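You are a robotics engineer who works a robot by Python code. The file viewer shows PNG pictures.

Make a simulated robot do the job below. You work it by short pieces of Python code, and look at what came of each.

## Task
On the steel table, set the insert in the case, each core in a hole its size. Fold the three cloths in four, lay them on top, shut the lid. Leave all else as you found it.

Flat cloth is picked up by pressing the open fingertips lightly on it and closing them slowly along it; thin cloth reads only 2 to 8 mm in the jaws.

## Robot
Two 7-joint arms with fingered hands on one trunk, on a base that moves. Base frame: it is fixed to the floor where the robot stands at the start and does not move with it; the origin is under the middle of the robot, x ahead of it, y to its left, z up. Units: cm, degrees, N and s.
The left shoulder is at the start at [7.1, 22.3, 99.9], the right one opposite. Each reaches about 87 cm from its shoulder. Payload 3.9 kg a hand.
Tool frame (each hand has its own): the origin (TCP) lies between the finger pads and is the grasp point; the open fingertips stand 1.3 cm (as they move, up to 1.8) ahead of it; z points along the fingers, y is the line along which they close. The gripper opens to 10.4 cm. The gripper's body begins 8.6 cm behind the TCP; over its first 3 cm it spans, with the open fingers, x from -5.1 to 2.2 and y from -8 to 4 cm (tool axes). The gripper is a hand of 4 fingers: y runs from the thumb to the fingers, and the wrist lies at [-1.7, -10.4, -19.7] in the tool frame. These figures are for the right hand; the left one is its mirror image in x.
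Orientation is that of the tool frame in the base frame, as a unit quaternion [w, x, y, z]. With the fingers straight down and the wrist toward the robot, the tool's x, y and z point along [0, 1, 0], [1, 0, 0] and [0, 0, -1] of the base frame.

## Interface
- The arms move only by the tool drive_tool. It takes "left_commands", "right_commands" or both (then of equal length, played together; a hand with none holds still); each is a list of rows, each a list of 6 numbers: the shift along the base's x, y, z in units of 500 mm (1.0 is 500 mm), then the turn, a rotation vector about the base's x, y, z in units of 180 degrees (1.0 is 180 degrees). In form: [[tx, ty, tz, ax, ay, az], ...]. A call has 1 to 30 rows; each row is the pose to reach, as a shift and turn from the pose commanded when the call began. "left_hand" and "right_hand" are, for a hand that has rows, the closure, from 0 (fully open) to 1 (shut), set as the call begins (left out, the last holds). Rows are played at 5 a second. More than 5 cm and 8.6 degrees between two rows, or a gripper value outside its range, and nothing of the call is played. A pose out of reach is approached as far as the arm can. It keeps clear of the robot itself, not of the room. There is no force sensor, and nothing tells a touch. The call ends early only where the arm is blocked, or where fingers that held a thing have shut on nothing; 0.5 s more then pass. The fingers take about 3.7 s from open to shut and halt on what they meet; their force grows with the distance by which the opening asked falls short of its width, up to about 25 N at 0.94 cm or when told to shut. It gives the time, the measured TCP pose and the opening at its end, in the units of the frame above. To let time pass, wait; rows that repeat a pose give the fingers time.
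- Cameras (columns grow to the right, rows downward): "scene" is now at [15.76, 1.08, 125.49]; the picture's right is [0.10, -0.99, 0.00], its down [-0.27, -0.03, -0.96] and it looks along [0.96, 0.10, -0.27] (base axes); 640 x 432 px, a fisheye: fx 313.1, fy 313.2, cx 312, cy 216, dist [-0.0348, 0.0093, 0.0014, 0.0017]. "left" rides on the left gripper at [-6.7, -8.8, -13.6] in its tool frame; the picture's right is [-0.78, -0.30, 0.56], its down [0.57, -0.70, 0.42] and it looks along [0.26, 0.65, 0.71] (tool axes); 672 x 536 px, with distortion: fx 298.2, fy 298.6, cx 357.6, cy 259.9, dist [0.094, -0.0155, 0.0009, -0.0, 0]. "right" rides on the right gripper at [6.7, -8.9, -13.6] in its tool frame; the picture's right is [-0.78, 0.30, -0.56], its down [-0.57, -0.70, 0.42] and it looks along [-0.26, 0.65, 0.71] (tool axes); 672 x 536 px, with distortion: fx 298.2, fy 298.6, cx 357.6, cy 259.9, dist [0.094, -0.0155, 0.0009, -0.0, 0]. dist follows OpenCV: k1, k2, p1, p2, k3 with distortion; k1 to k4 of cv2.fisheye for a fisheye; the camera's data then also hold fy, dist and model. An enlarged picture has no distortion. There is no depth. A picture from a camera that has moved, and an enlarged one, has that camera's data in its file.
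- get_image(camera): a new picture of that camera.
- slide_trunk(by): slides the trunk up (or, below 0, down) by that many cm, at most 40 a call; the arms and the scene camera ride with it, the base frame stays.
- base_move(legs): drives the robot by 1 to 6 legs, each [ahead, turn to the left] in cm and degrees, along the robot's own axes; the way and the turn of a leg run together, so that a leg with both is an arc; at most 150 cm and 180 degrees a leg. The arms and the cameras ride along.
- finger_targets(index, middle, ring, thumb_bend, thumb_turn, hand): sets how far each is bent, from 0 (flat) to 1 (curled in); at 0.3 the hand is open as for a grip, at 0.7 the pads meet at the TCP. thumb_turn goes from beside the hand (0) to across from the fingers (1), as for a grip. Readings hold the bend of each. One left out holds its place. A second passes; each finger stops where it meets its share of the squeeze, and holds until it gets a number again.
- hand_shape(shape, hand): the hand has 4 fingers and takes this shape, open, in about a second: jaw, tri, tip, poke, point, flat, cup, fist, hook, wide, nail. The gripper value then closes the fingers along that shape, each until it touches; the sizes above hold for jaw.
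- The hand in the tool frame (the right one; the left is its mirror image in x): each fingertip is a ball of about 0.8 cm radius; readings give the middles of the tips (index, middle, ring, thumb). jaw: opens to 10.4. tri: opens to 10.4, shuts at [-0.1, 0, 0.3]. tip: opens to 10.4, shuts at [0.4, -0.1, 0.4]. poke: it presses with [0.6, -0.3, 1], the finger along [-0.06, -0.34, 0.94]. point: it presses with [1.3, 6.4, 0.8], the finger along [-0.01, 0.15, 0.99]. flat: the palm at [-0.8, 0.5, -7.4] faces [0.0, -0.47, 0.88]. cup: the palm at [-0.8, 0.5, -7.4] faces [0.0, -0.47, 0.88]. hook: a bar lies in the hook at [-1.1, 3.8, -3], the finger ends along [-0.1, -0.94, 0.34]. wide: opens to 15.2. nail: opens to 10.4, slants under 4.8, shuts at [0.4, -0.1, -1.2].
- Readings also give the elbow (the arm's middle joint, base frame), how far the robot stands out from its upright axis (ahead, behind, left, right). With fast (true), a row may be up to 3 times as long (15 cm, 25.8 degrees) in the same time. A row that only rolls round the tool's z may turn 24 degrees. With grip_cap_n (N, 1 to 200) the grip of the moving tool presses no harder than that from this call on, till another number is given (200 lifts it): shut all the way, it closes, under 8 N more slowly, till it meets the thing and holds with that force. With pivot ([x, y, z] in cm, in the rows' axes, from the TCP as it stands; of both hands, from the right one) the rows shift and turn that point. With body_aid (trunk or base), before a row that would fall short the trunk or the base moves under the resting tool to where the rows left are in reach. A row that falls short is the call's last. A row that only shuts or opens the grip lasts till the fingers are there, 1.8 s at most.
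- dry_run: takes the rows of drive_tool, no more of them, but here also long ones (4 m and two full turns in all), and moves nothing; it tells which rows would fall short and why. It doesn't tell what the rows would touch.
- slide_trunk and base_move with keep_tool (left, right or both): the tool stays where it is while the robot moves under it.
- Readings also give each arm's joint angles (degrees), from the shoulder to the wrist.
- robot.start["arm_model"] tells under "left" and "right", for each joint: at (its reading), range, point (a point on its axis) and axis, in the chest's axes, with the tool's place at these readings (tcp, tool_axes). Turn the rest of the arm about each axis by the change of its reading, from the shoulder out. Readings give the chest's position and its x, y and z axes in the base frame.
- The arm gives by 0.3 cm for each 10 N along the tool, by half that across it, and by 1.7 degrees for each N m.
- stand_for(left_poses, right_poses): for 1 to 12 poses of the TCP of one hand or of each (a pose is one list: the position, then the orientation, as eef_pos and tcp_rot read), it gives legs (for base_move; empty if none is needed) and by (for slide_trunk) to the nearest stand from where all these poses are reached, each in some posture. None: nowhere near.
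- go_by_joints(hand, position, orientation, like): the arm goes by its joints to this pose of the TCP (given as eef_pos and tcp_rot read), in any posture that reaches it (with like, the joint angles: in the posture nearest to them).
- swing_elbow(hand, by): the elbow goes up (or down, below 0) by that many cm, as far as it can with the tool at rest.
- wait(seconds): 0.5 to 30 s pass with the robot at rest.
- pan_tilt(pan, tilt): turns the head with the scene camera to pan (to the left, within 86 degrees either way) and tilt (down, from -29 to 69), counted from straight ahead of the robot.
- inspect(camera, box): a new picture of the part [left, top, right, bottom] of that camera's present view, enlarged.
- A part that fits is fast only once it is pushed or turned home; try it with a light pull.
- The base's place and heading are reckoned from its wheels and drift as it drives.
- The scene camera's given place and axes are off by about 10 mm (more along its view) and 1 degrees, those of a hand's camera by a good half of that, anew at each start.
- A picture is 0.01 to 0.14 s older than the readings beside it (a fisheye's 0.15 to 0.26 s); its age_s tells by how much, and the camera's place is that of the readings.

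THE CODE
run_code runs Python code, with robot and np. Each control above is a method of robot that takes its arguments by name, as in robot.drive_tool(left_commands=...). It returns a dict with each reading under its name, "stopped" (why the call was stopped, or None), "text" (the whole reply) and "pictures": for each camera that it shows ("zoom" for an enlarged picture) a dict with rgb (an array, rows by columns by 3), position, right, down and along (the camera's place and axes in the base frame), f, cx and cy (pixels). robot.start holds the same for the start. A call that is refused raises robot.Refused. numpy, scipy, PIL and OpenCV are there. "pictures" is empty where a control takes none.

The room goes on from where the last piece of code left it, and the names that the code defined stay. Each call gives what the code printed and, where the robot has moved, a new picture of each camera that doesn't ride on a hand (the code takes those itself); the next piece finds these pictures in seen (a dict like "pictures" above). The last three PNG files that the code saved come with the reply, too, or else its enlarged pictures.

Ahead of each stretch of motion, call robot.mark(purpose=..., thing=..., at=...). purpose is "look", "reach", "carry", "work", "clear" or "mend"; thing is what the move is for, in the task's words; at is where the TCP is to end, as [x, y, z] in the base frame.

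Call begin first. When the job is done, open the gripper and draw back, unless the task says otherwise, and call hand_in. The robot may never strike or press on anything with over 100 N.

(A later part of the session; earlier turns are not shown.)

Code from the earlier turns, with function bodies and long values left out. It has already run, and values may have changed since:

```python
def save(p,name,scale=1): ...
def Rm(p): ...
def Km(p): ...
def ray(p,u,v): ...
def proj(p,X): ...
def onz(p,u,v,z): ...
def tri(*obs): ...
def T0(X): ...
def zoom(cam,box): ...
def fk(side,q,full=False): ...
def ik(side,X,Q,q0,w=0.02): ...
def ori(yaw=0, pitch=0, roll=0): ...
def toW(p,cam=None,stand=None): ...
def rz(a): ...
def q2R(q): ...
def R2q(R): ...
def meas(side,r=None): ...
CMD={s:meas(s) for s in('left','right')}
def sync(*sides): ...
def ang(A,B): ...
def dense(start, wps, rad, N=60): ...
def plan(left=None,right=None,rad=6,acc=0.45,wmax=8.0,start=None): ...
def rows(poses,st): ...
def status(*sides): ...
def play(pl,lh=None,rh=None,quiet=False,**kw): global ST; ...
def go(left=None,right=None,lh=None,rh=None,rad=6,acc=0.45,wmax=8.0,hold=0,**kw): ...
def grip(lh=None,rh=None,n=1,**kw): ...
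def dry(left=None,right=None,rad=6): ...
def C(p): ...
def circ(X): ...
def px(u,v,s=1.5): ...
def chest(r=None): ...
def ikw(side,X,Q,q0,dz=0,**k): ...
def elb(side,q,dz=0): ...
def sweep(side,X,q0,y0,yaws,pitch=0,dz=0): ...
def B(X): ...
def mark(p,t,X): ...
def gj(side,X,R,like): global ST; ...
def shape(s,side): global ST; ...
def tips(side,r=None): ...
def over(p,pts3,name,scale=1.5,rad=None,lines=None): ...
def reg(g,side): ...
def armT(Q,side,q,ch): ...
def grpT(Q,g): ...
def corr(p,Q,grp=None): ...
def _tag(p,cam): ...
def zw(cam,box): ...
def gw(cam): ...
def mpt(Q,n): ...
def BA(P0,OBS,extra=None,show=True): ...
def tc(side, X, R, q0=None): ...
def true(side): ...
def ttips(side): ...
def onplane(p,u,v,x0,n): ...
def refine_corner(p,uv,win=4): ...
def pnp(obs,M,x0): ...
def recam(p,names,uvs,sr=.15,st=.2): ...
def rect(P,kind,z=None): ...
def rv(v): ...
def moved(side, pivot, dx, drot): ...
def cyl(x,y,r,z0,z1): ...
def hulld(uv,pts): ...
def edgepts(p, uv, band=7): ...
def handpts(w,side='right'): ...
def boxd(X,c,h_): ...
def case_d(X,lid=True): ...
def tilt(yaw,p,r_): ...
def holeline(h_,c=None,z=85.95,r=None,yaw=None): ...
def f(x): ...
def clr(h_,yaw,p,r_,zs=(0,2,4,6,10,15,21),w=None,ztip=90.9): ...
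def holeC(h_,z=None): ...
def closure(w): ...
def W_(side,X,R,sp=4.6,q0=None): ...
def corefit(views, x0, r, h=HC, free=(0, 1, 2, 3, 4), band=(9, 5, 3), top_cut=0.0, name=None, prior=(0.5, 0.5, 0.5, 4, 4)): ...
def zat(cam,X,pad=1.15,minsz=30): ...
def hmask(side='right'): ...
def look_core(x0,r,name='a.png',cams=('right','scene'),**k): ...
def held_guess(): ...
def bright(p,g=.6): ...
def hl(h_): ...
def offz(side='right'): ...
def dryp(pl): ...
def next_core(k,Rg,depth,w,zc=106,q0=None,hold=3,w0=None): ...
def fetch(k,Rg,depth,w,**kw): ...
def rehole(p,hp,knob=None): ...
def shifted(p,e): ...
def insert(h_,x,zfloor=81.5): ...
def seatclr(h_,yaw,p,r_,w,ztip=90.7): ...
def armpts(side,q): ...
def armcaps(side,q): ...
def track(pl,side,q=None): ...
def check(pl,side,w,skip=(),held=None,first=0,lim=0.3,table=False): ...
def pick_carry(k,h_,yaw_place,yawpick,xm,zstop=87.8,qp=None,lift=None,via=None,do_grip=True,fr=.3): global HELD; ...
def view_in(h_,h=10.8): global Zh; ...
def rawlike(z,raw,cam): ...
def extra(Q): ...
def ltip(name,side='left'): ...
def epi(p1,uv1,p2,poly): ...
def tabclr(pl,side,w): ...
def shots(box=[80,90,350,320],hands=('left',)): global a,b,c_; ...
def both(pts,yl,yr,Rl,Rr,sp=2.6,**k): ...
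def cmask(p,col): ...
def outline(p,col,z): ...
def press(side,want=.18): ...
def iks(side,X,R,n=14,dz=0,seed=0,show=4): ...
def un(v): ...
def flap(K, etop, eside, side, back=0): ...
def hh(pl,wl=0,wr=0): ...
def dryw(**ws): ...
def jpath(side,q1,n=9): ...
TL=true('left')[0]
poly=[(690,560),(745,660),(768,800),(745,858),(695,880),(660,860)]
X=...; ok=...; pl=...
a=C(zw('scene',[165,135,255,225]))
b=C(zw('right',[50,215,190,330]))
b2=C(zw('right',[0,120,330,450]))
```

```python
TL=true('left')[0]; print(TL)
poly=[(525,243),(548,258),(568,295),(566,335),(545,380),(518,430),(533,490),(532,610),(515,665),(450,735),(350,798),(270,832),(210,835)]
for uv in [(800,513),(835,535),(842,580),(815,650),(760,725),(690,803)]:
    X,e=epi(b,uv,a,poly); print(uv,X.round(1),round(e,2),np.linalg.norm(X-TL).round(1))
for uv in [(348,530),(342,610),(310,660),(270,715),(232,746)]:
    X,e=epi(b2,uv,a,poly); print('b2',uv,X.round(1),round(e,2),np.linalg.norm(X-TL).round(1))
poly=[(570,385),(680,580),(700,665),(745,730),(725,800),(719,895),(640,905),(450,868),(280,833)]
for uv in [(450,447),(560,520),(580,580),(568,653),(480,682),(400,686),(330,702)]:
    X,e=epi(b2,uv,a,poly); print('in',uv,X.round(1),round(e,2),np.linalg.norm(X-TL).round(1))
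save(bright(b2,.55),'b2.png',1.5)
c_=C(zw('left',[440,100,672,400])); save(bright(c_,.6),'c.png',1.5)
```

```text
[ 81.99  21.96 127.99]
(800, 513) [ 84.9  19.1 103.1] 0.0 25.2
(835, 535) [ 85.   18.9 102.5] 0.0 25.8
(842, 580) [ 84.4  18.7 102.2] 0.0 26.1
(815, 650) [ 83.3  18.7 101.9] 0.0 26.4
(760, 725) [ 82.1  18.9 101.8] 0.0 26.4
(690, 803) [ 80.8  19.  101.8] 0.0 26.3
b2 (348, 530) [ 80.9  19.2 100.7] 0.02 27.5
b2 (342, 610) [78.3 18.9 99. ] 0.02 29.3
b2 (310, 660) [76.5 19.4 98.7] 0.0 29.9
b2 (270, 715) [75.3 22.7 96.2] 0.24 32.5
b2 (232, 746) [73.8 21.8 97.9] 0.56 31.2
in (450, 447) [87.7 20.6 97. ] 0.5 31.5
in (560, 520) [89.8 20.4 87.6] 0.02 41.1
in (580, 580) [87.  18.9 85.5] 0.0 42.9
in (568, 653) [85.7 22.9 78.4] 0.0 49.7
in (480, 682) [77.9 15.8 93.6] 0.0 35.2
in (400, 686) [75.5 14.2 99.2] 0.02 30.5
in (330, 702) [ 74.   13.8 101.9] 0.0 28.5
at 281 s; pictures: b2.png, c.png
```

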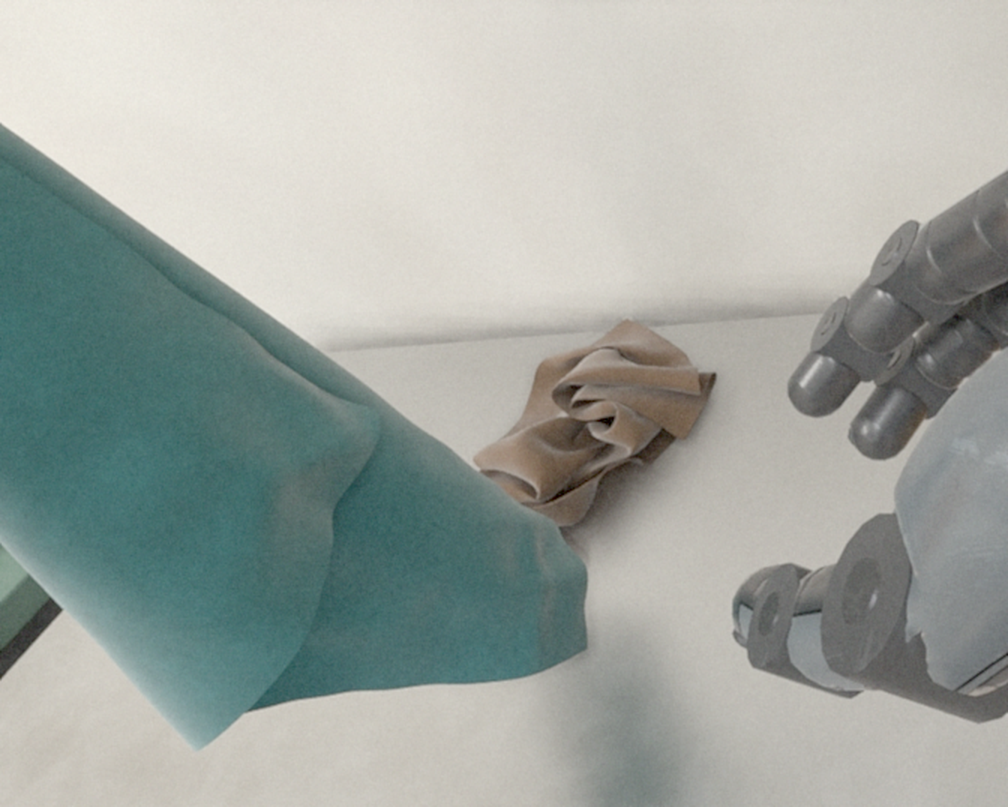

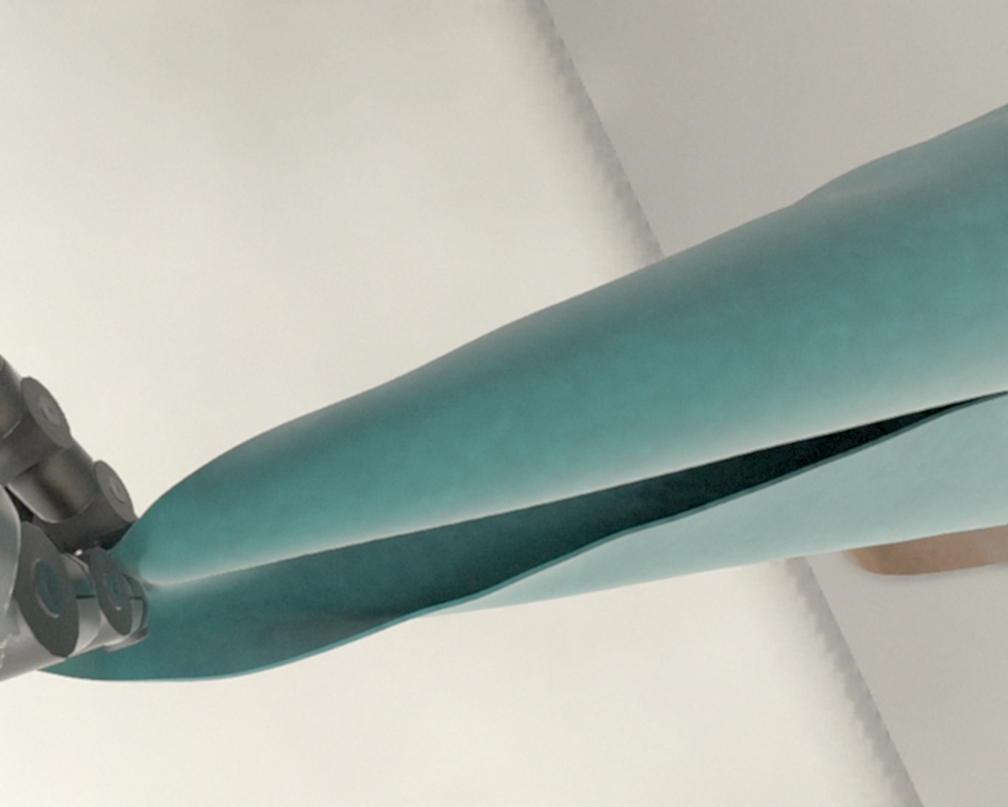

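```python
pl=plan(left=[W_('left',[76,22,128.5],ori(-128,0,60))],right=[W_('right',[75,3,107],ori(-10,0,60))],wmax=6); print(track(pl,'left')[-1].round())
ok=dryp(pl); check(pl,'right',3.8,lim=3)
if ok and hh(pl,0,3.8)>3:
    mark('reach','teal cloth: next corner',[75,3,107])
    play(pl); ST=robot.wait(seconds=2.5)
    a=C(zw('scene',[130,100,300,270])); save(bright(a,.6),'a.png',1.5)
    b=C(zw('right',[60,150,420,450])); save(bright(b,.6),'b.png',1.5)
```

```text
[ 26.  64.  20. 116. 127. -85. -98.]
14 rows: every row is in reach
least clearance (11.38, 0, 'case', 91, 119)
hand-hand 23.8 at row 0
rows 14 t 284.3 chest z 124.8
left at [ 75.95  22.08 128.53] off [-0.02 -0.01 -0.01] rot off [-0.14 -0.15  0.07] w 0.0 q [  24   70   19  115  132  -80 -101] elb [ 43.  49. 118.]
right at [ 74.61   3.05 106.6 ] off [-0.06  0.01  0.03] rot off [-0.22 -0.07  0.33] w 3.83 q [ 38  62 -66 135  -1 -42 140] elb [ 49. -45. 115.]
at 287 s; pictures: scene, a.png, b.png
```

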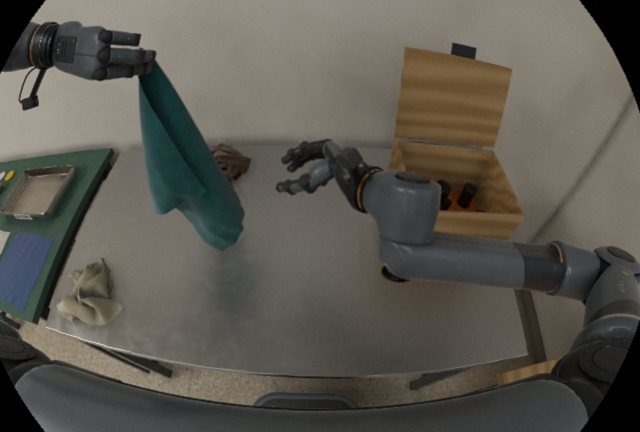

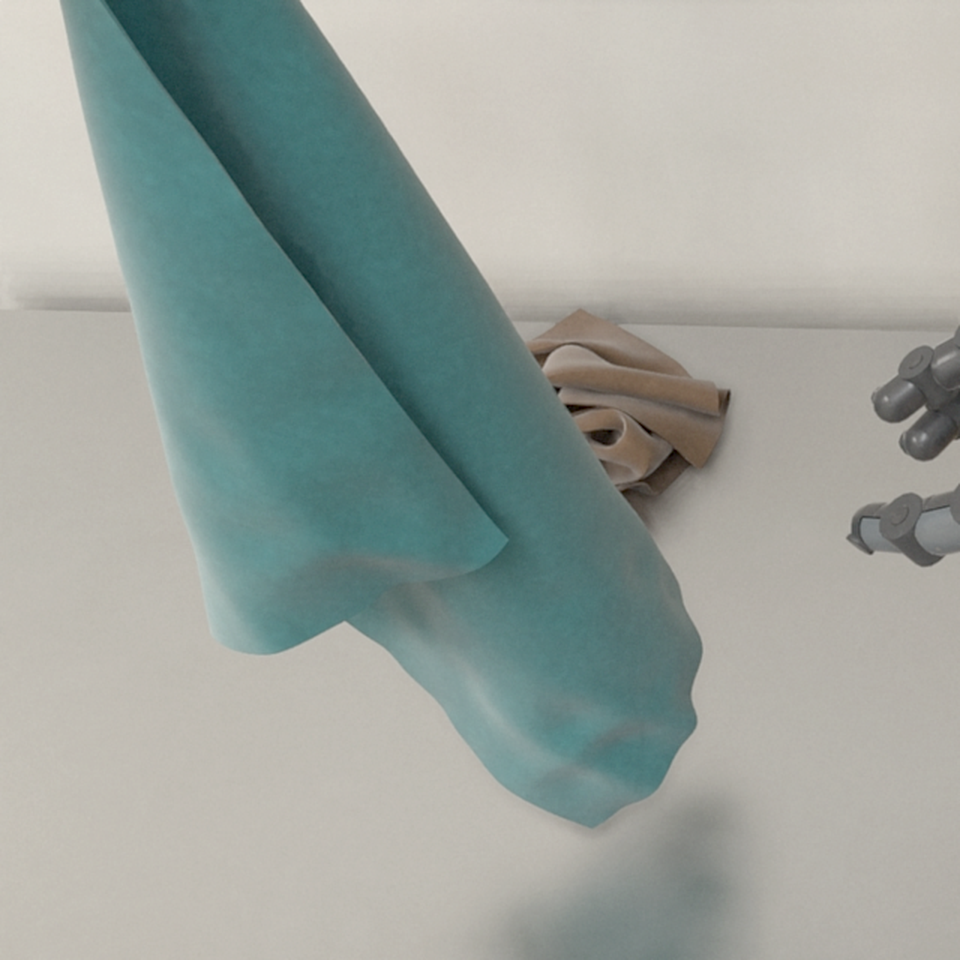

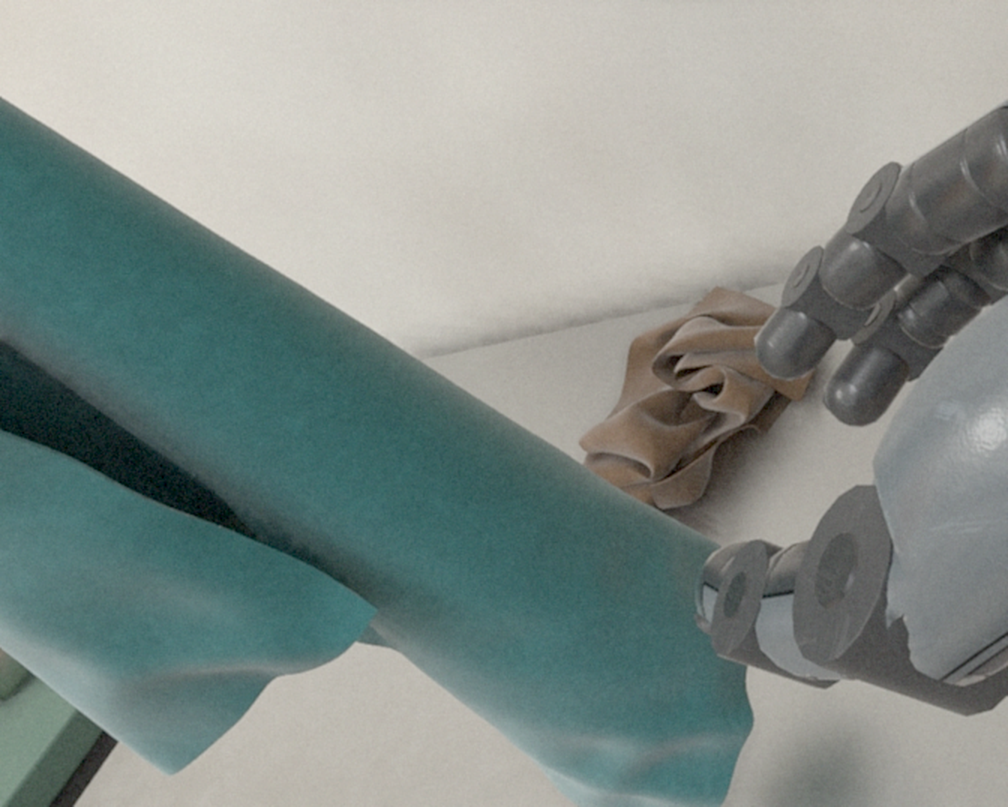

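```python
a=C(zw('scene',[130,100,300,270])); b=C(zw('right',[60,150,420,450]))
save(bright(a,.6),'a.png',1.5); save(bright(b,.6),'b.png',1.5)
TL=true('left')[0]
K,e=tri((a,*px(508,539)),(b,*px(378,611))); print(K,e,np.linalg.norm(K-TL))
for uv in [(320,572),(260,543),(200,518),(120,487),(50,448),(2,432)]:
    X,e=epi(b,uv,a,[(508,539),(440,455),(370,368),(300,275),(245,200),(170,95)]); print('top',X.round(1),round(e,2),np.linalg.norm(X-K).round(1))
for uv in [(355,643),(320,667),(275,677),(250,708),(210,745),(173,773)]:
    X,e=epi(b,uv,a,[(508,539),(490,562),(460,575),(400,583),(375,600),(345,622),(300,645),(255,655),(215,637)]); print('side',X.round(1),round(e,2),np.linalg.norm(X-K).round(1))
print(b['position'],a['position'])
```

```text
[ 74.5   17.95 103.37] [0.03, 0.03] 25.48849954152313
top [ 74.7  18.6 105.2] 0.04 1.9
top [ 74.6  19.  107. ] 0.04 3.7
top [ 74.4  19.3 108.6] 0.02 5.4
top [ 74.1  19.5 110.5] 0.04 7.3
top [ 74.1  20.  112.1] 0.04 8.9
top [ 73.9  20.1 113. ] 0.0 9.9
side [ 73.6  18.5 103.1] 0.0 1.0
side [ 73.   19.3 103.2] 0.0 2.0
side [ 71.6  17.2 105.6] 0.0 3.8
side [ 72.4  23.  102. ] 0.0 5.7
side [ 71.4  24.1 101.8] 0.0 7.1
side [ 70.6  25.2 101.8] 0.0 8.4
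[ 64.96  -3.73 119.21] [ 38.31  -1.02 143.42]
at 287 s; pictures: a.png, b.png
```

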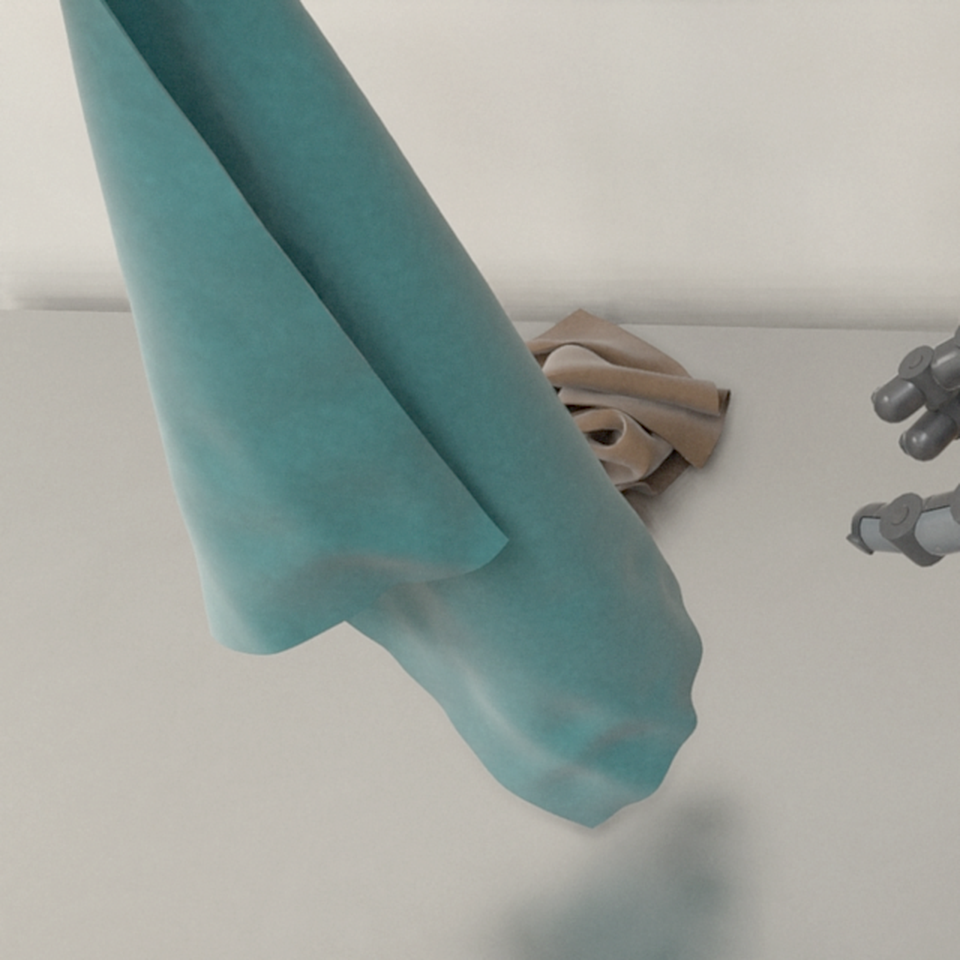

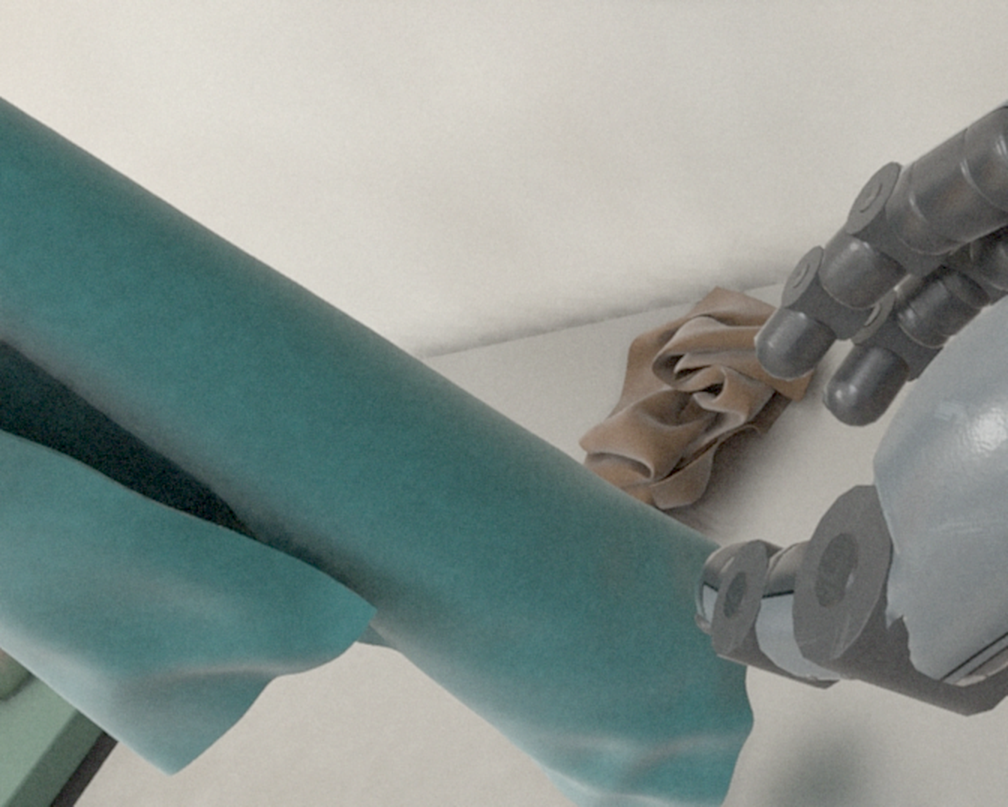

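```python
def Fw(side,F,R,w,sp=2.0):
    f=np.array([-.1 if side=='right' else .1,w/2+.8,.4]); return W_(side,np.array(F,float)-R@f,R,sp)
R1=ori(-20,0,70)
pl=plan(right=[Fw('right',[73.4,14.5,113.2],R1,6,3),Fw('right',[75.35,19.4,111.5],R1,6,1.5),Fw('right',[75.4,21.4,111],R1,6,1.2)],rad=1.5)
print(track(pl,'right')[-1].round()); ok=dryp(pl); check(pl,'right',6,lim=3)
if ok and hh(pl,0,6)>3:
    mark('reach','teal cloth: next corner',pl['right'][-1][0])
    play(pl,rh=closure(6))
    a=C(zw('scene',[130,100,300,270])); save(bright(a,.6),'a.png',1.5)
    b=C(zw('right',[180,170,460,440])); save(bright(b,.6),'b.png',1.5)
```

```text
[ 23.   2. -63. 112. -29. -64. 125.]
12 rows: every row is in reach
least clearance (14.34, 0, 'case', 94, 119)
hand-hand 11.5 at row 11
rows 12 t 289.8 chest z 124.8
right at [ 71.36  22.38 110.89] off [-0.07  0.04  0.03] rot off [-0.32 -0.06  0.29] w 5.87 q [ 45  16 -74 115 -19 -72 148] elb [ 55. -25. 106.]
at 290 s; pictures: scene, a.png, b.png
```

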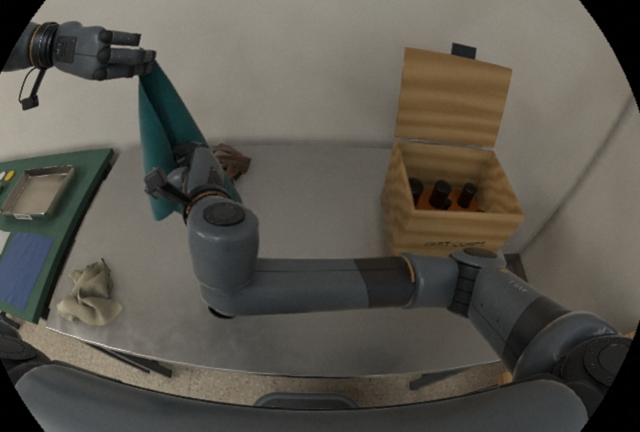

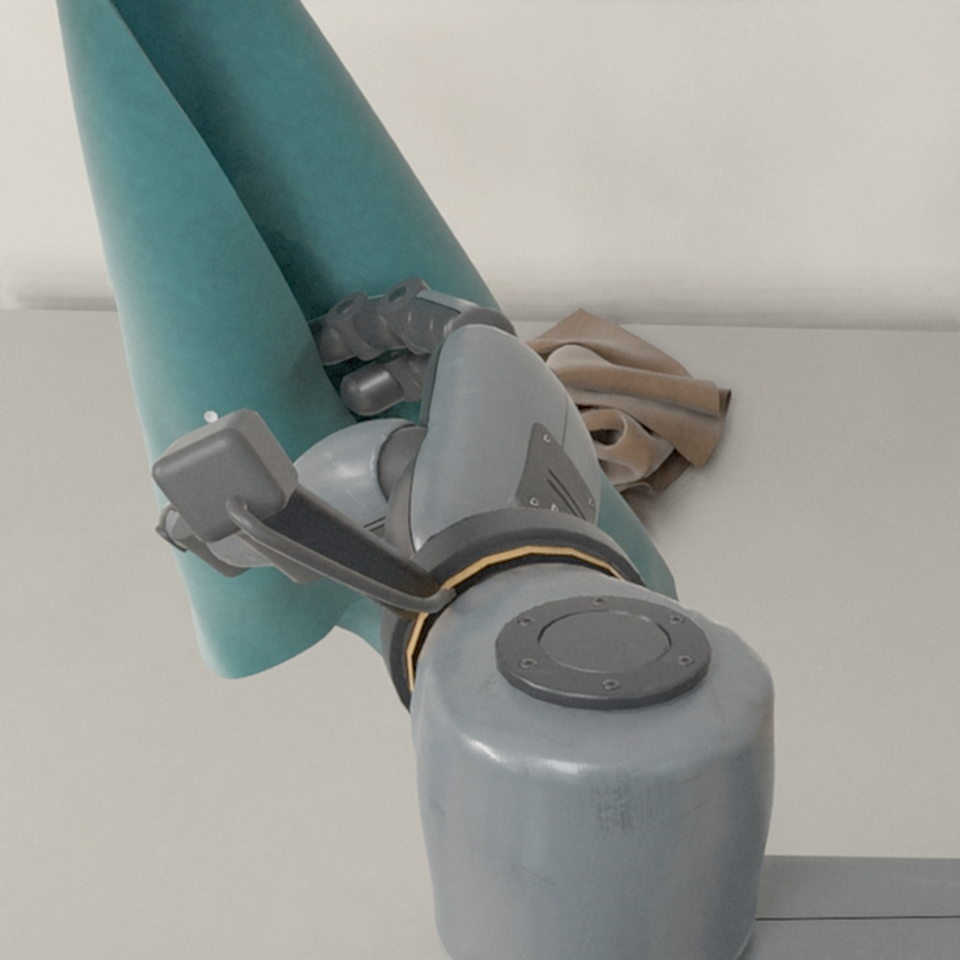

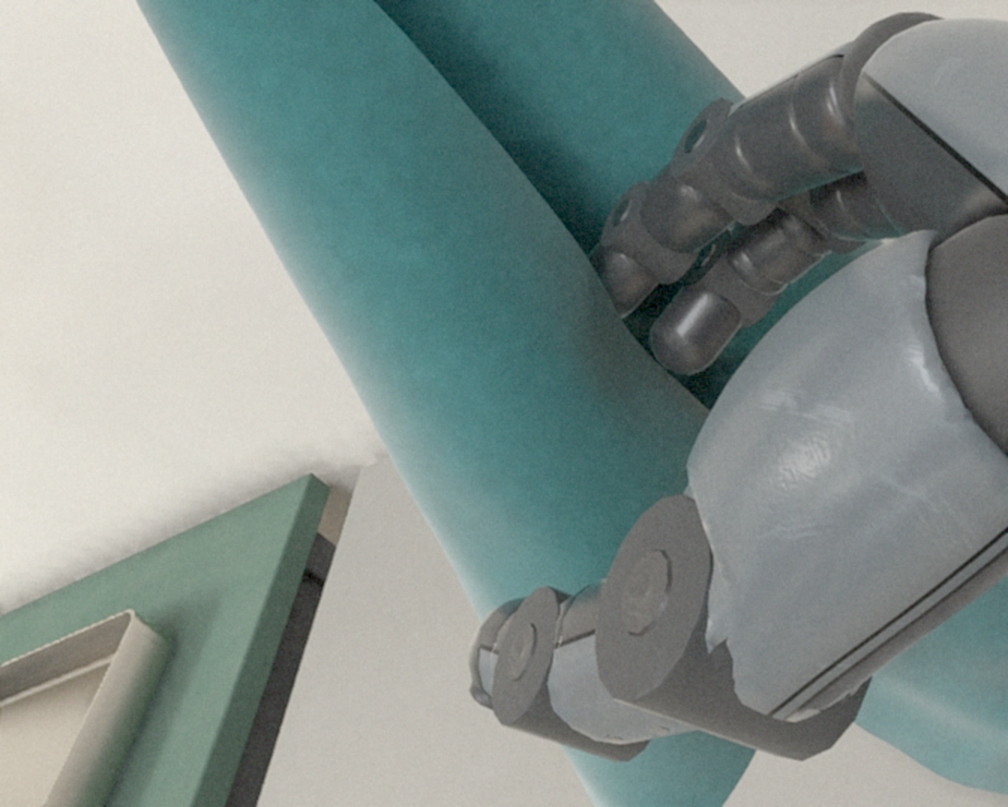

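```python
for uv in [(400,25),(470,115),(560,222),(620,318),(670,375),(705,408)]:
    X,e=epi(b,uv,a,[(120,10),(160,75),(200,130),(240,195),(270,255),(315,345),(345,405),(375,440)]); print('top',X.round(1),round(e,2))
print(ttips('right')); print(true('left')[0])
```

```text
top [ 73.7  21.3 119.1] 0.0
top [ 74.   21.5 117.2] 0.0
top [ 73.7  21.2 114.8] 0.02
top [ 75.2  22.1 111.3] 0.02
top [ 75.   21.9 109.5] 0.02
top [ 75.8  22.1 107.5] 0.02
[[ 75.36  21.85 112.1 ]
 [ 75.19  21.15 110.1 ]
 [ 68.93  16.91 110.25]
 [ 68.01  23.98 111.18]]
[ 76.    22.02 128.49]
at 290 s; pictures: none, as the robot has not moved
```

```python
pl=plan(right=[Fw('right',[74.4,23.6,110.5],ori(-8,0,70),5.5,1.2),Fw('right',[73.0,22.6,107.5],ori(4,0,70),5,1.2),Fw('right',[72.6,21.8,105.5],ori(10,0,70),5,1.2)],rad=1.5,wmax=5)
print(track(pl,'right')[-1].round()); ok=dryp(pl); check(pl,'right',6,lim=3)
if ok and hh(pl,0,6)>3:
    play(pl,rh=closure(5))
    a=C(zw('scene',[130,120,270,260])); save(bright(a,.6),'a.png',1.5)
    b=C(zw('right',[180,170,460,440])); save(bright(b,.6),'b.png',1.5)
    c_=C(gw('left')); save(bright(c_,.7),'c.png',1.5)
```

```text
[ 21.  17. -57. 118.  13. -39.  94.]
10 rows: every row is in reach
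least clearance (16.54, 0, 'case', 119, 119)
hand-hand 11.6 at row 0
rows 10 t 293.6 chest z 124.85
right at [ 68.97  20.86 105.38] off [-0.08 -0.09 -0.03] rot off [-0.06 -0.24  0.06] w 4.9 q [ 44  34 -75 116  -7 -29 139] elb [ 55. -34. 108.]
at 295 s; pictures: scene, a.png, b.png, c.png
```

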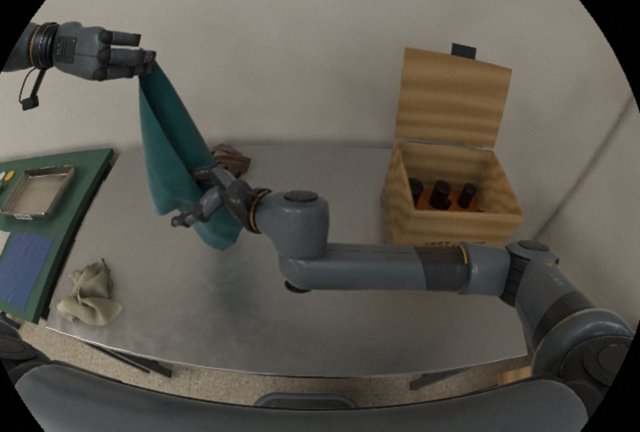

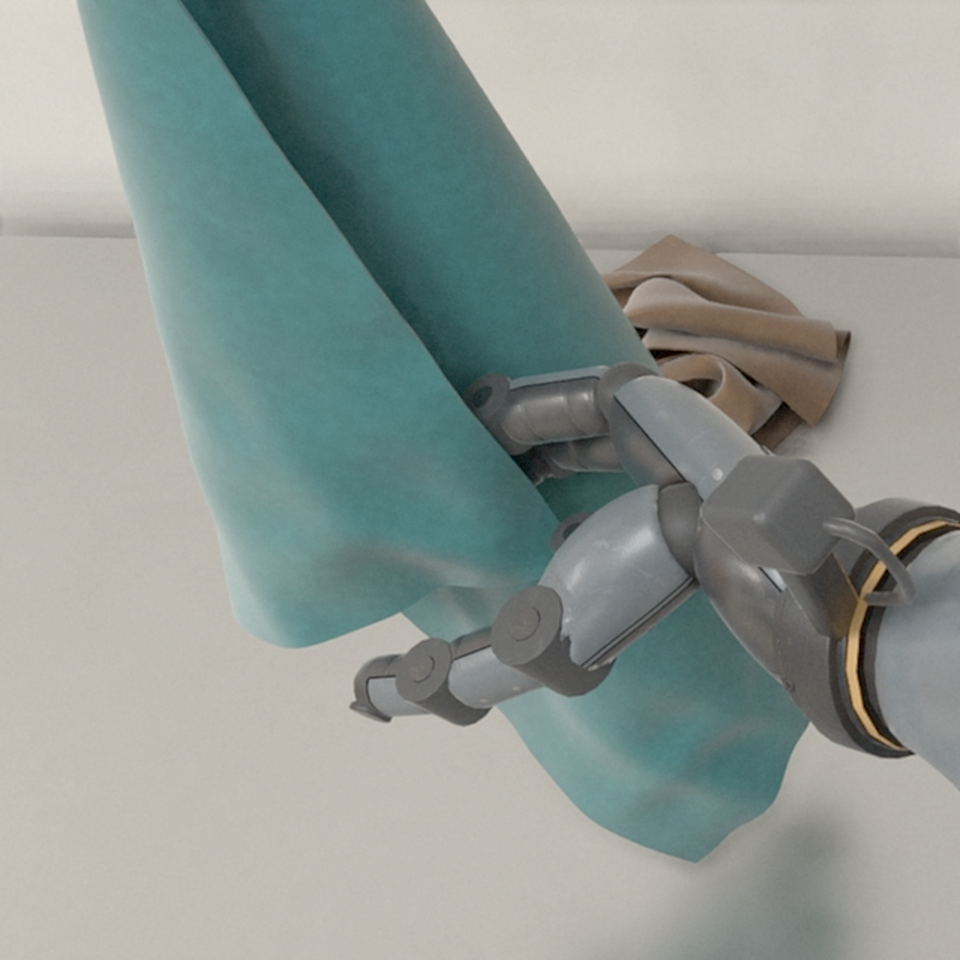

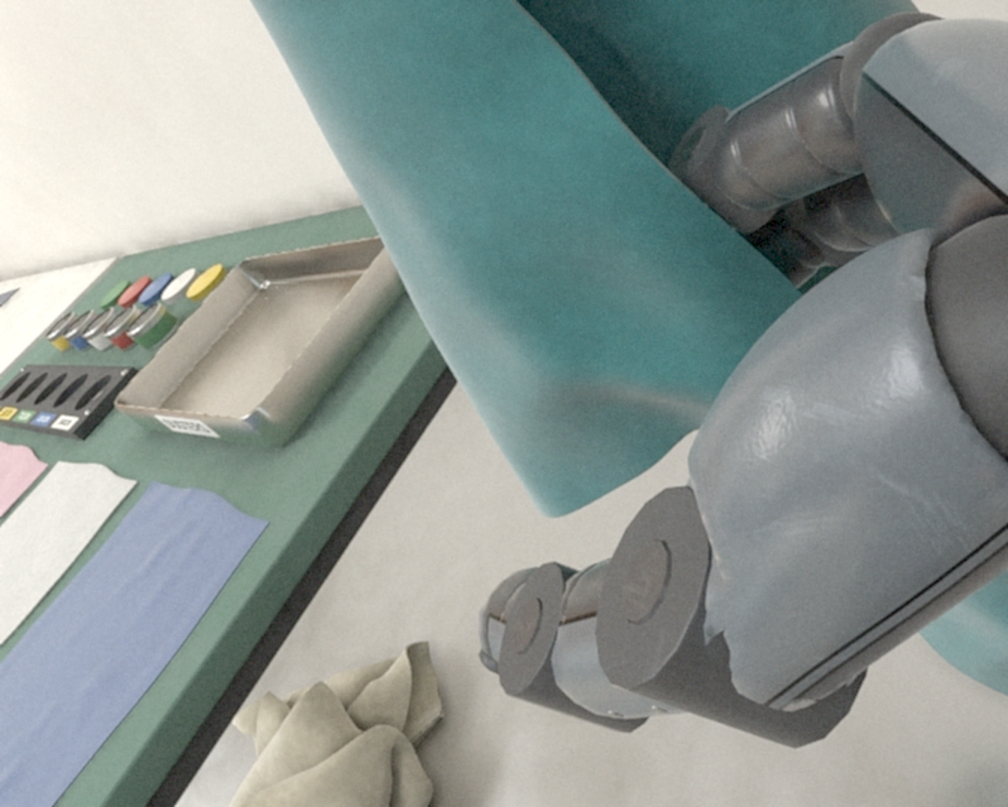

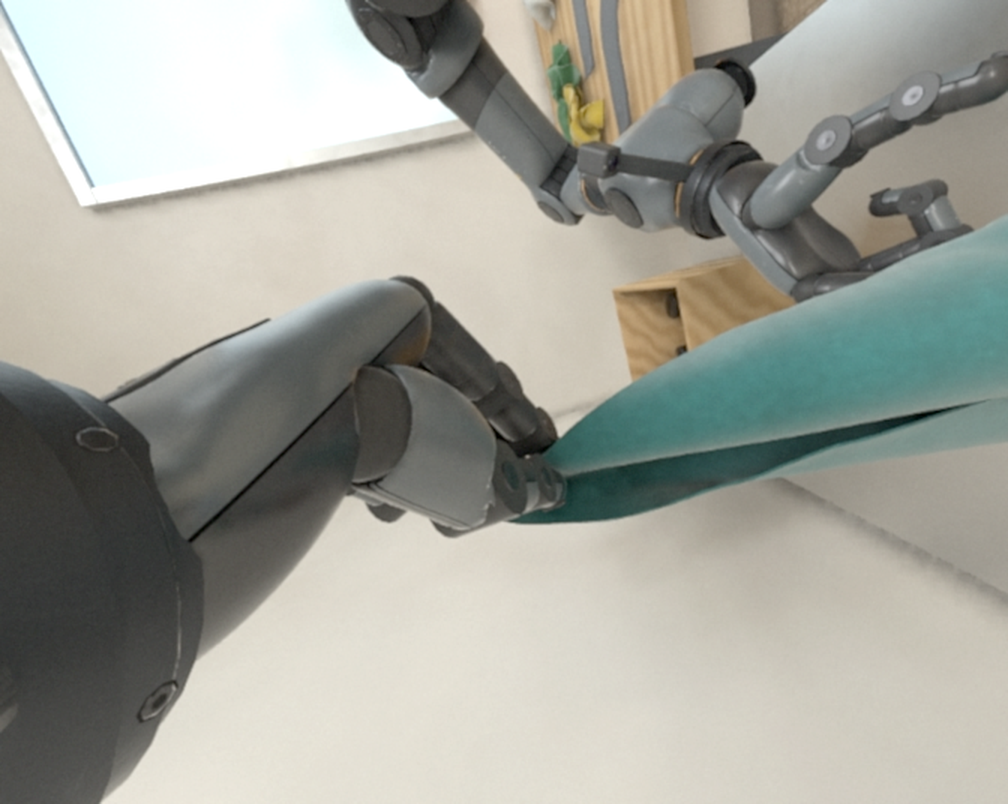

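```python
ET=[];ES=[]
for uv in [(540,25),(600,95),(660,162),(740,235),(795,285)]:
    X,e=epi(b,uv,a,[(190,15),(270,135),(350,245),(410,325),(470,410),(520,468),(558,520)]); print('top',X.round(1),round(e,2)); ET.append(X)
for uv in [(695,430),(650,468),(600,498),(555,516)]:
    X,e=epi(b,uv,a,[(530,588),(480,587),(440,588),(402,611),(350,635),(300,648),(260,642)]); print('side',X.round(1),round(e,2)); ES.append(X)
print(ttips('right'))
over(a,ttips('right'),'a.png',rad=.8); over(b,ttips('right'),'b.png',rad=.8)
```

```text
top [ 73.2  20.  112.2] 0.02
top [ 73.   19.6 110.8] 0.0
top [ 73.   19.3 109.3] 0.02
top [ 73.1  18.8 107.3] 0.0
top [ 73.6  18.7 105.4] 0.0
side [ 71.9  22.  102.7] 0.02
side [ 67.7  17.6 107.9] 0.0
side [ 66.1  16.2 109.8] 0.0
side [ 65.4  15.7 110.7] 0.0
[[ 72.31  22.08 106.56]
 [ 72.46  21.44 104.57]
 [ 69.69  14.73 104.72]
 [ 65.88  20.56 105.57]]
at 295 s; pictures: a.png, b.png
```

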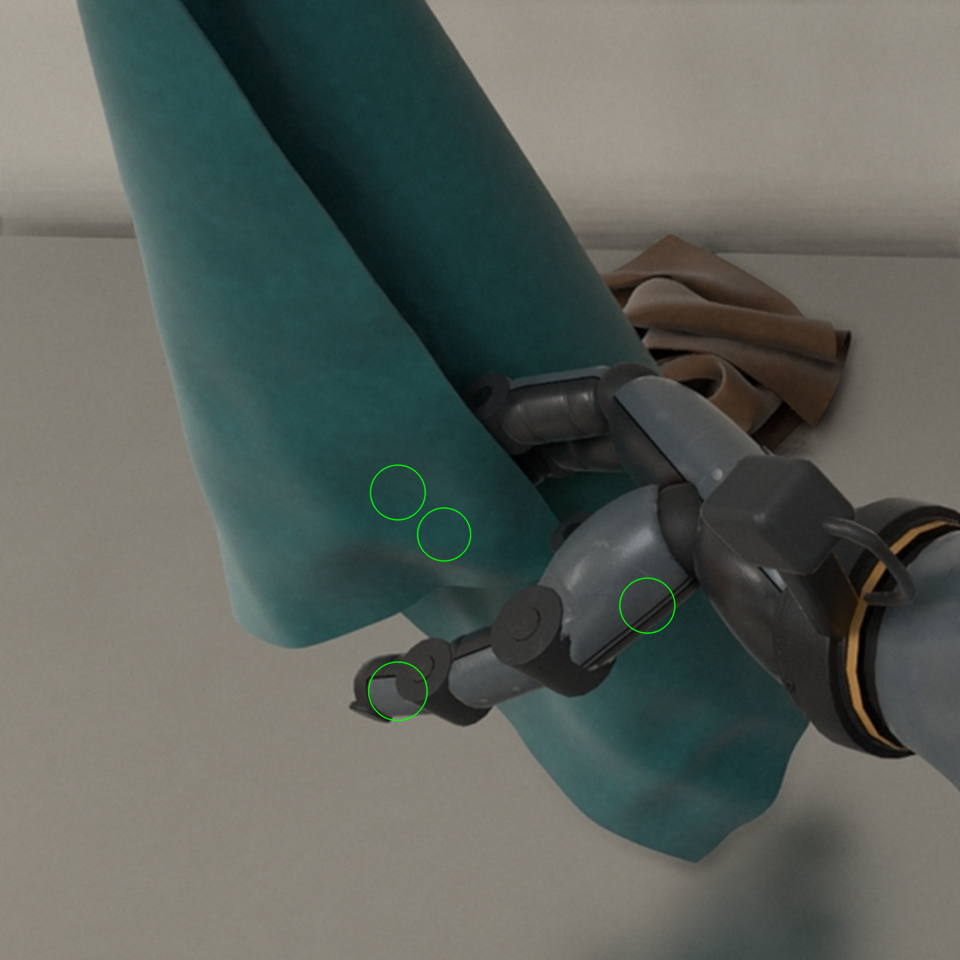

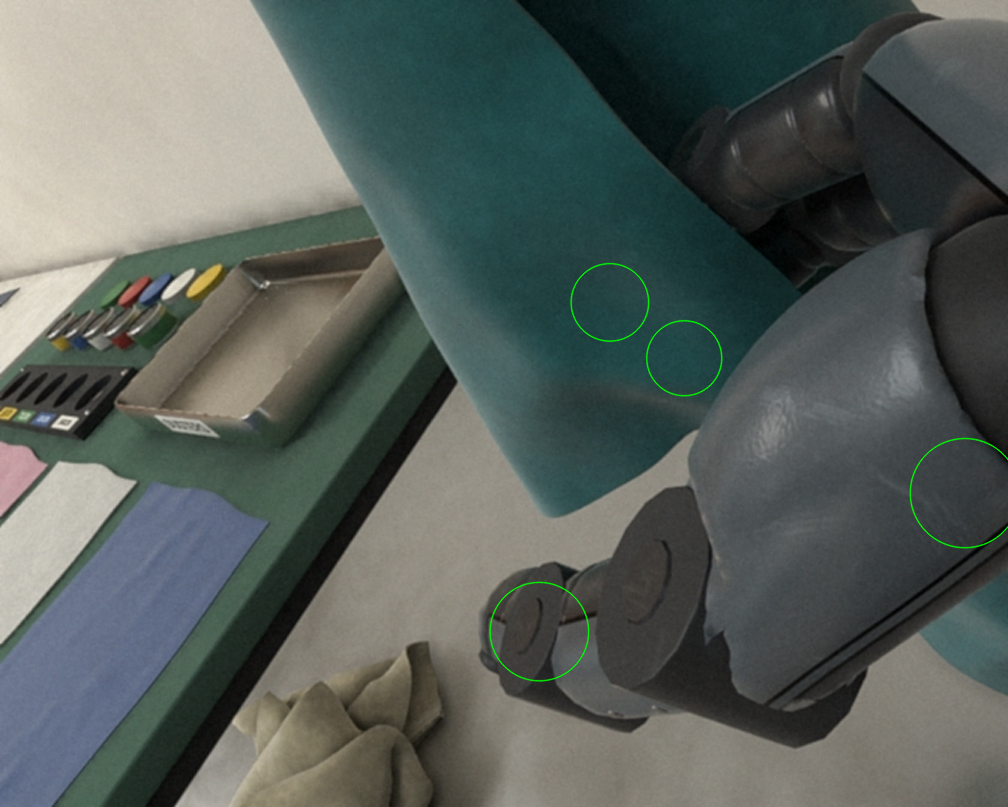

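```python
x0,R0=CMD['right']
pl={'right':[(x0+np.array([1.4,-0.9,-0.45])*min(1,(i+1)/6),R0) for i in range(9)]}
play(pl,rh=1); grip(rh=1,n=2)
a=C(zw('scene',[130,120,270,260])); save(bright(a,.6),'a.png',1.5)
b=C(zw('right',[180,170,460,440])); save(bright(b,.6),'b.png',1.5)
print(ST['right_bend'],ST['right_fingertips'])
```

```text
rows 9 t 297.6 chest z 124.87
right at [ 70.42  20.06 104.94] off [-0.03  0.02 -0.02] rot off [-0.06 -0.24  0.06] w 0.0 q [ 45  36 -75 114  -7 -26 141] elb [ 55. -34. 109.]
rows 2 t 298.5 chest z 124.87
right at [ 70.42  20.06 104.96] off [-0.03  0.02  0.  ] rot off [ 0.08 -0.16  0.05] w 0.0 q [ 45  36 -75 114  -7 -26 141] elb [ 55. -34. 109.]
[0.71, 0.71, 1.0, 0.7, 1.0] [[0.74, 0.0, 0.31], [-1.03, 0.07, 0.41], [-2.97, -0.63, -6.1], [-0.2, -0.89, 0.31]]
at 299 s; pictures: scene, a.png, b.png
```

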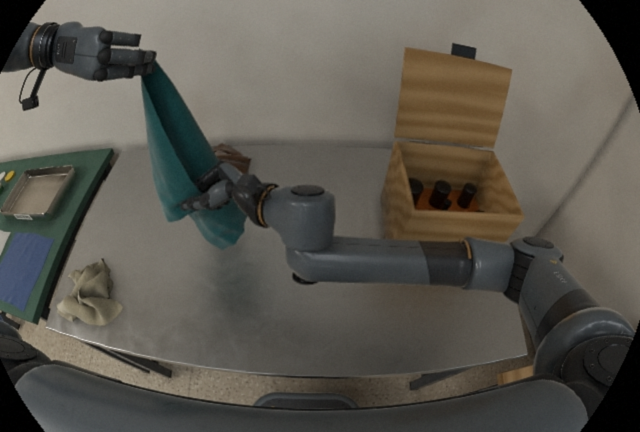

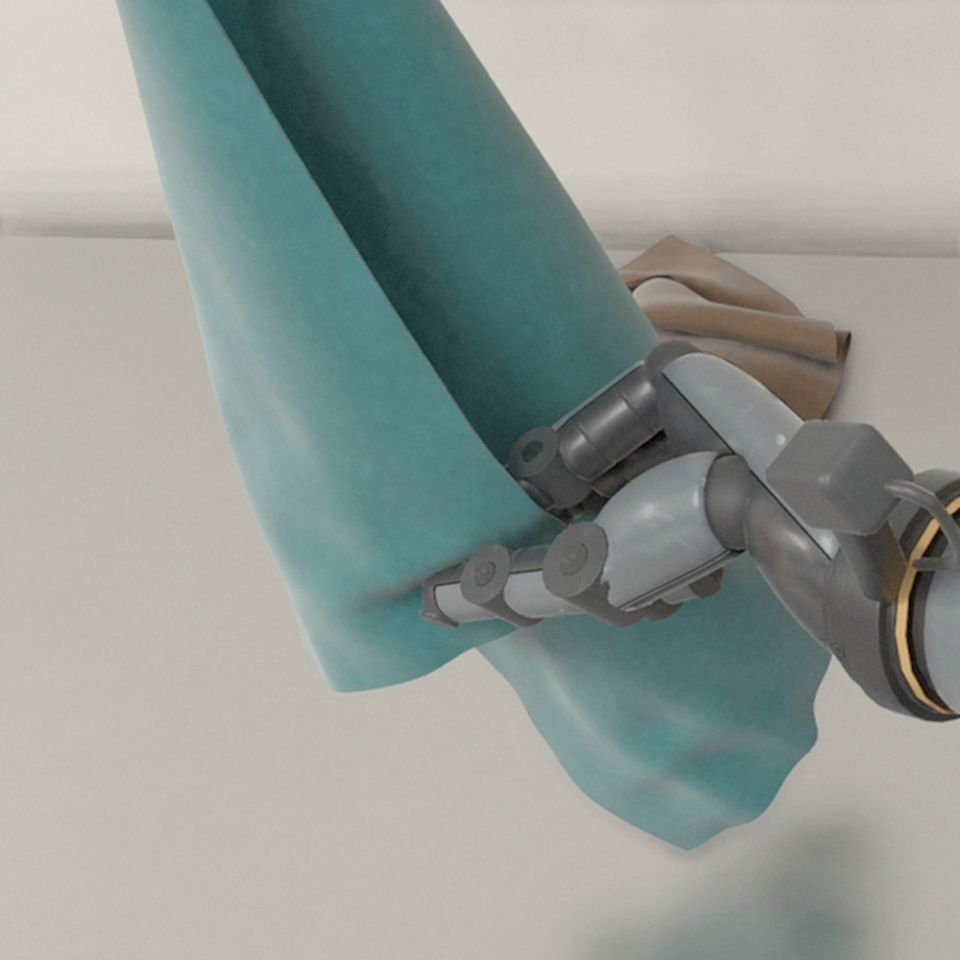

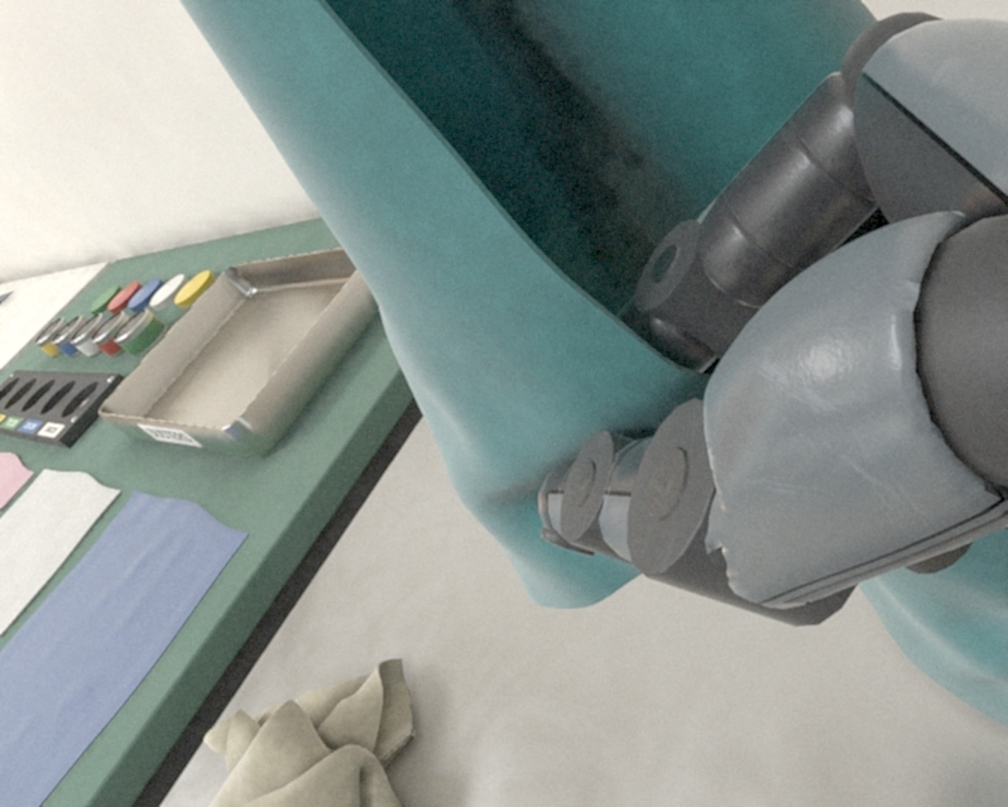

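```python
class Lay:
    def __init__(s,S,th,d,yl,yr): s.S=np.array(S,float); s.th=th; s.f=np.array([np.cos(np.radians(th)),np.sin(np.radians(th))]); s.e=np.array([-s.f[1],s.f[0]]); s.d=d; s.yl=yl; s.yr=yr
    def P(s,u,v,z): return np.r_[s.S+u*s.f+v*s.e,z]
    def uv(s,X): X=np.atleast_2d(X); return np.c_[(X[:,:2]-s.S)@s.f,(X[:,:2]-s.S)@s.e,X[:,2]]
    def wps(s,pts,dl=(0,0,0),dr=(0,0,0)):
        L=[(s.P(u+dl[0],s.d/2+dl[1],z+dl[2]),ori(s.yl,p),sp) for u,z,p,sp in pts]; R=[(s.P(u+dr[0],-s.d/2+dr[1],z+dr[2]),ori(s.yr,p),sp) for u,z,p,sp in pts]
        return L,R
def WW(side,ws):
    out=[]; q=np.array(ST[side+'_joint angles'])
    for X,R,sp in ws:
        q,_=ikw(side,X,R,q,w=0.002); out.append(W_(side,X,R,sp,q0=q))
    return out
LY=Lay([75,11],-50,23.8,-55,-32)
L0,R0=LY.wps([(11.5,121,0,3.5)],dr=(0,0,-1.5))
L1,R1=LY.wps([(11.5,117,0,2),(0,106,0,2.6),(-13,96,0,2.6),(-1,93,-10,2.6),(5,86,-18,2),(8,82.4,-20,1.5)])
Lm=[([82,18,125],ori(-92,0,30),3.5)]; Rm=[([71,7,109],ori(-8,0,38),3.5)]
pl=plan(left=WW('left',Lm+L0+L1),right=WW('right',Rm+R0+R1),rad=4)
dryp(pl); hh(pl); check(pl,'right',0); check(pl,'left',0)
for s in('left','right'): print([q.round().astype(int).tolist() for q in track(pl,s)[::6]])
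pl=plan(left=WW('left',Lm+L0),right=WW('right',Rm+R0),rad=8); print([round(float(np.linalg.norm(l[0]-r[0])),1) for l,r in zip(pl['left'],pl['right'])])
```

```text
40 rows: every row is in reach
hand-hand 8.2 at row 39
least clearance (9.62, 39, 'case', 91, 119)
least clearance (19.15, 39, 'wall')
[[26, 64, 19, 116, 126, -84, -96], [53, 75, -18, 116, 106, -74, -48], [83, 60, -55, 90, 100, -70, -7], [64, 68, -50, 104, 94, -63, -7], [32, 81, -34, 118, 93, -54, -17], [44, 69, -53, 108, 81, -56, -11], [56, 44, -66, 81, 74, -60, -10]]
[[36, 31, -66, 117, 5, -32, 119], [25, 18, -47, 136, 6, -92, 87], [125, 59, -97, 132, 90, -88, 125], [124, 46, -101, 135, 87, -86, 141], [124, 17, -102, 127, 88, -82, 162], [94, 26, -102, 126, 65, -89, 154], [62, 39, -90, 117, 46, -87, 128]]
[24.1, 23.6, 23.1, 22.7, 22.5, 22.3, 22.1, 22.0, 22.0, 22.1, 22.6, 23.4, 24.1, 24.3]
at 299 s; pictures: scene
```

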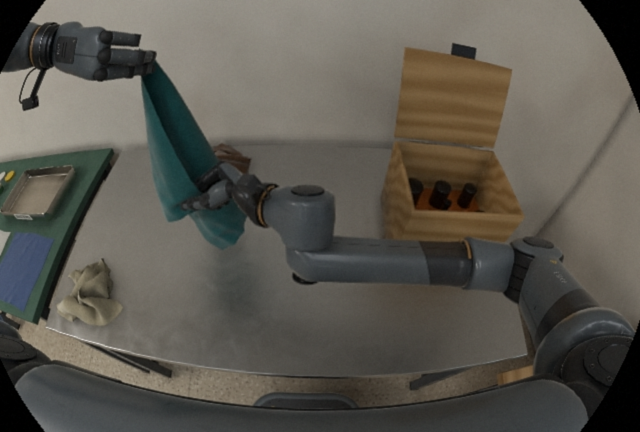

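```python
ok=dryp(pl); check(pl,'right',0,lim=3)
if ok and hh(pl)>3:
    mark('work','teal cloth: spread it',L0[0][0])
    play(pl); ST=robot.wait(seconds=1.0)
    a=C(zw('scene',[170,50,400,290])); save(bright(a,.6),'a.png',1.5)
    b=C(gw('right')); save(bright(b,.7),'b.png',1.5)
    c_=C(gw('left')); save(bright(c_,.7),'c.png',1.5)
```

```text
14 rows: every row is in reach
least clearance (14.03, 7, 'case', 119, 119)
hand-hand 10.1 at row 13
rows 14 t 302.0 chest z 124.74
left at [ 91.57   9.92 121.05] off [ 0.07  0.01 -0.03] rot off [ 0.12  0.12 -0.04] w 0.0 q [ 77  52 -44  86  91 -78  -6] elb [ 60.  37. 127.]
right at [ 73.04  -5.85 118.94] off [-0.03 -0.03 -0.04] rot off [-0.09 -0.16  0.07] w 0.0 q [ 104   59  -75  131   83 -106  123] elb [ 57. -36. 138.]
Traceback (most recent call last):
  File "code129", line 6, in <module>
    a=C(zw('scene',[170,50,400,290])); save(bright(a,.6),'a.png',1.5)
  File "code13", line 72, in C
    def C(p): return corr(p,P)
                     ~~~~^^^^^
  File "code17", line 17, in corr
    q=dict(p); R=Rm(p); o=np.array(p['position'])
                 ~~^^^
TypeError: 'list' object is not callable
at 303 s; pictures: scene, 525_zoom.png
```

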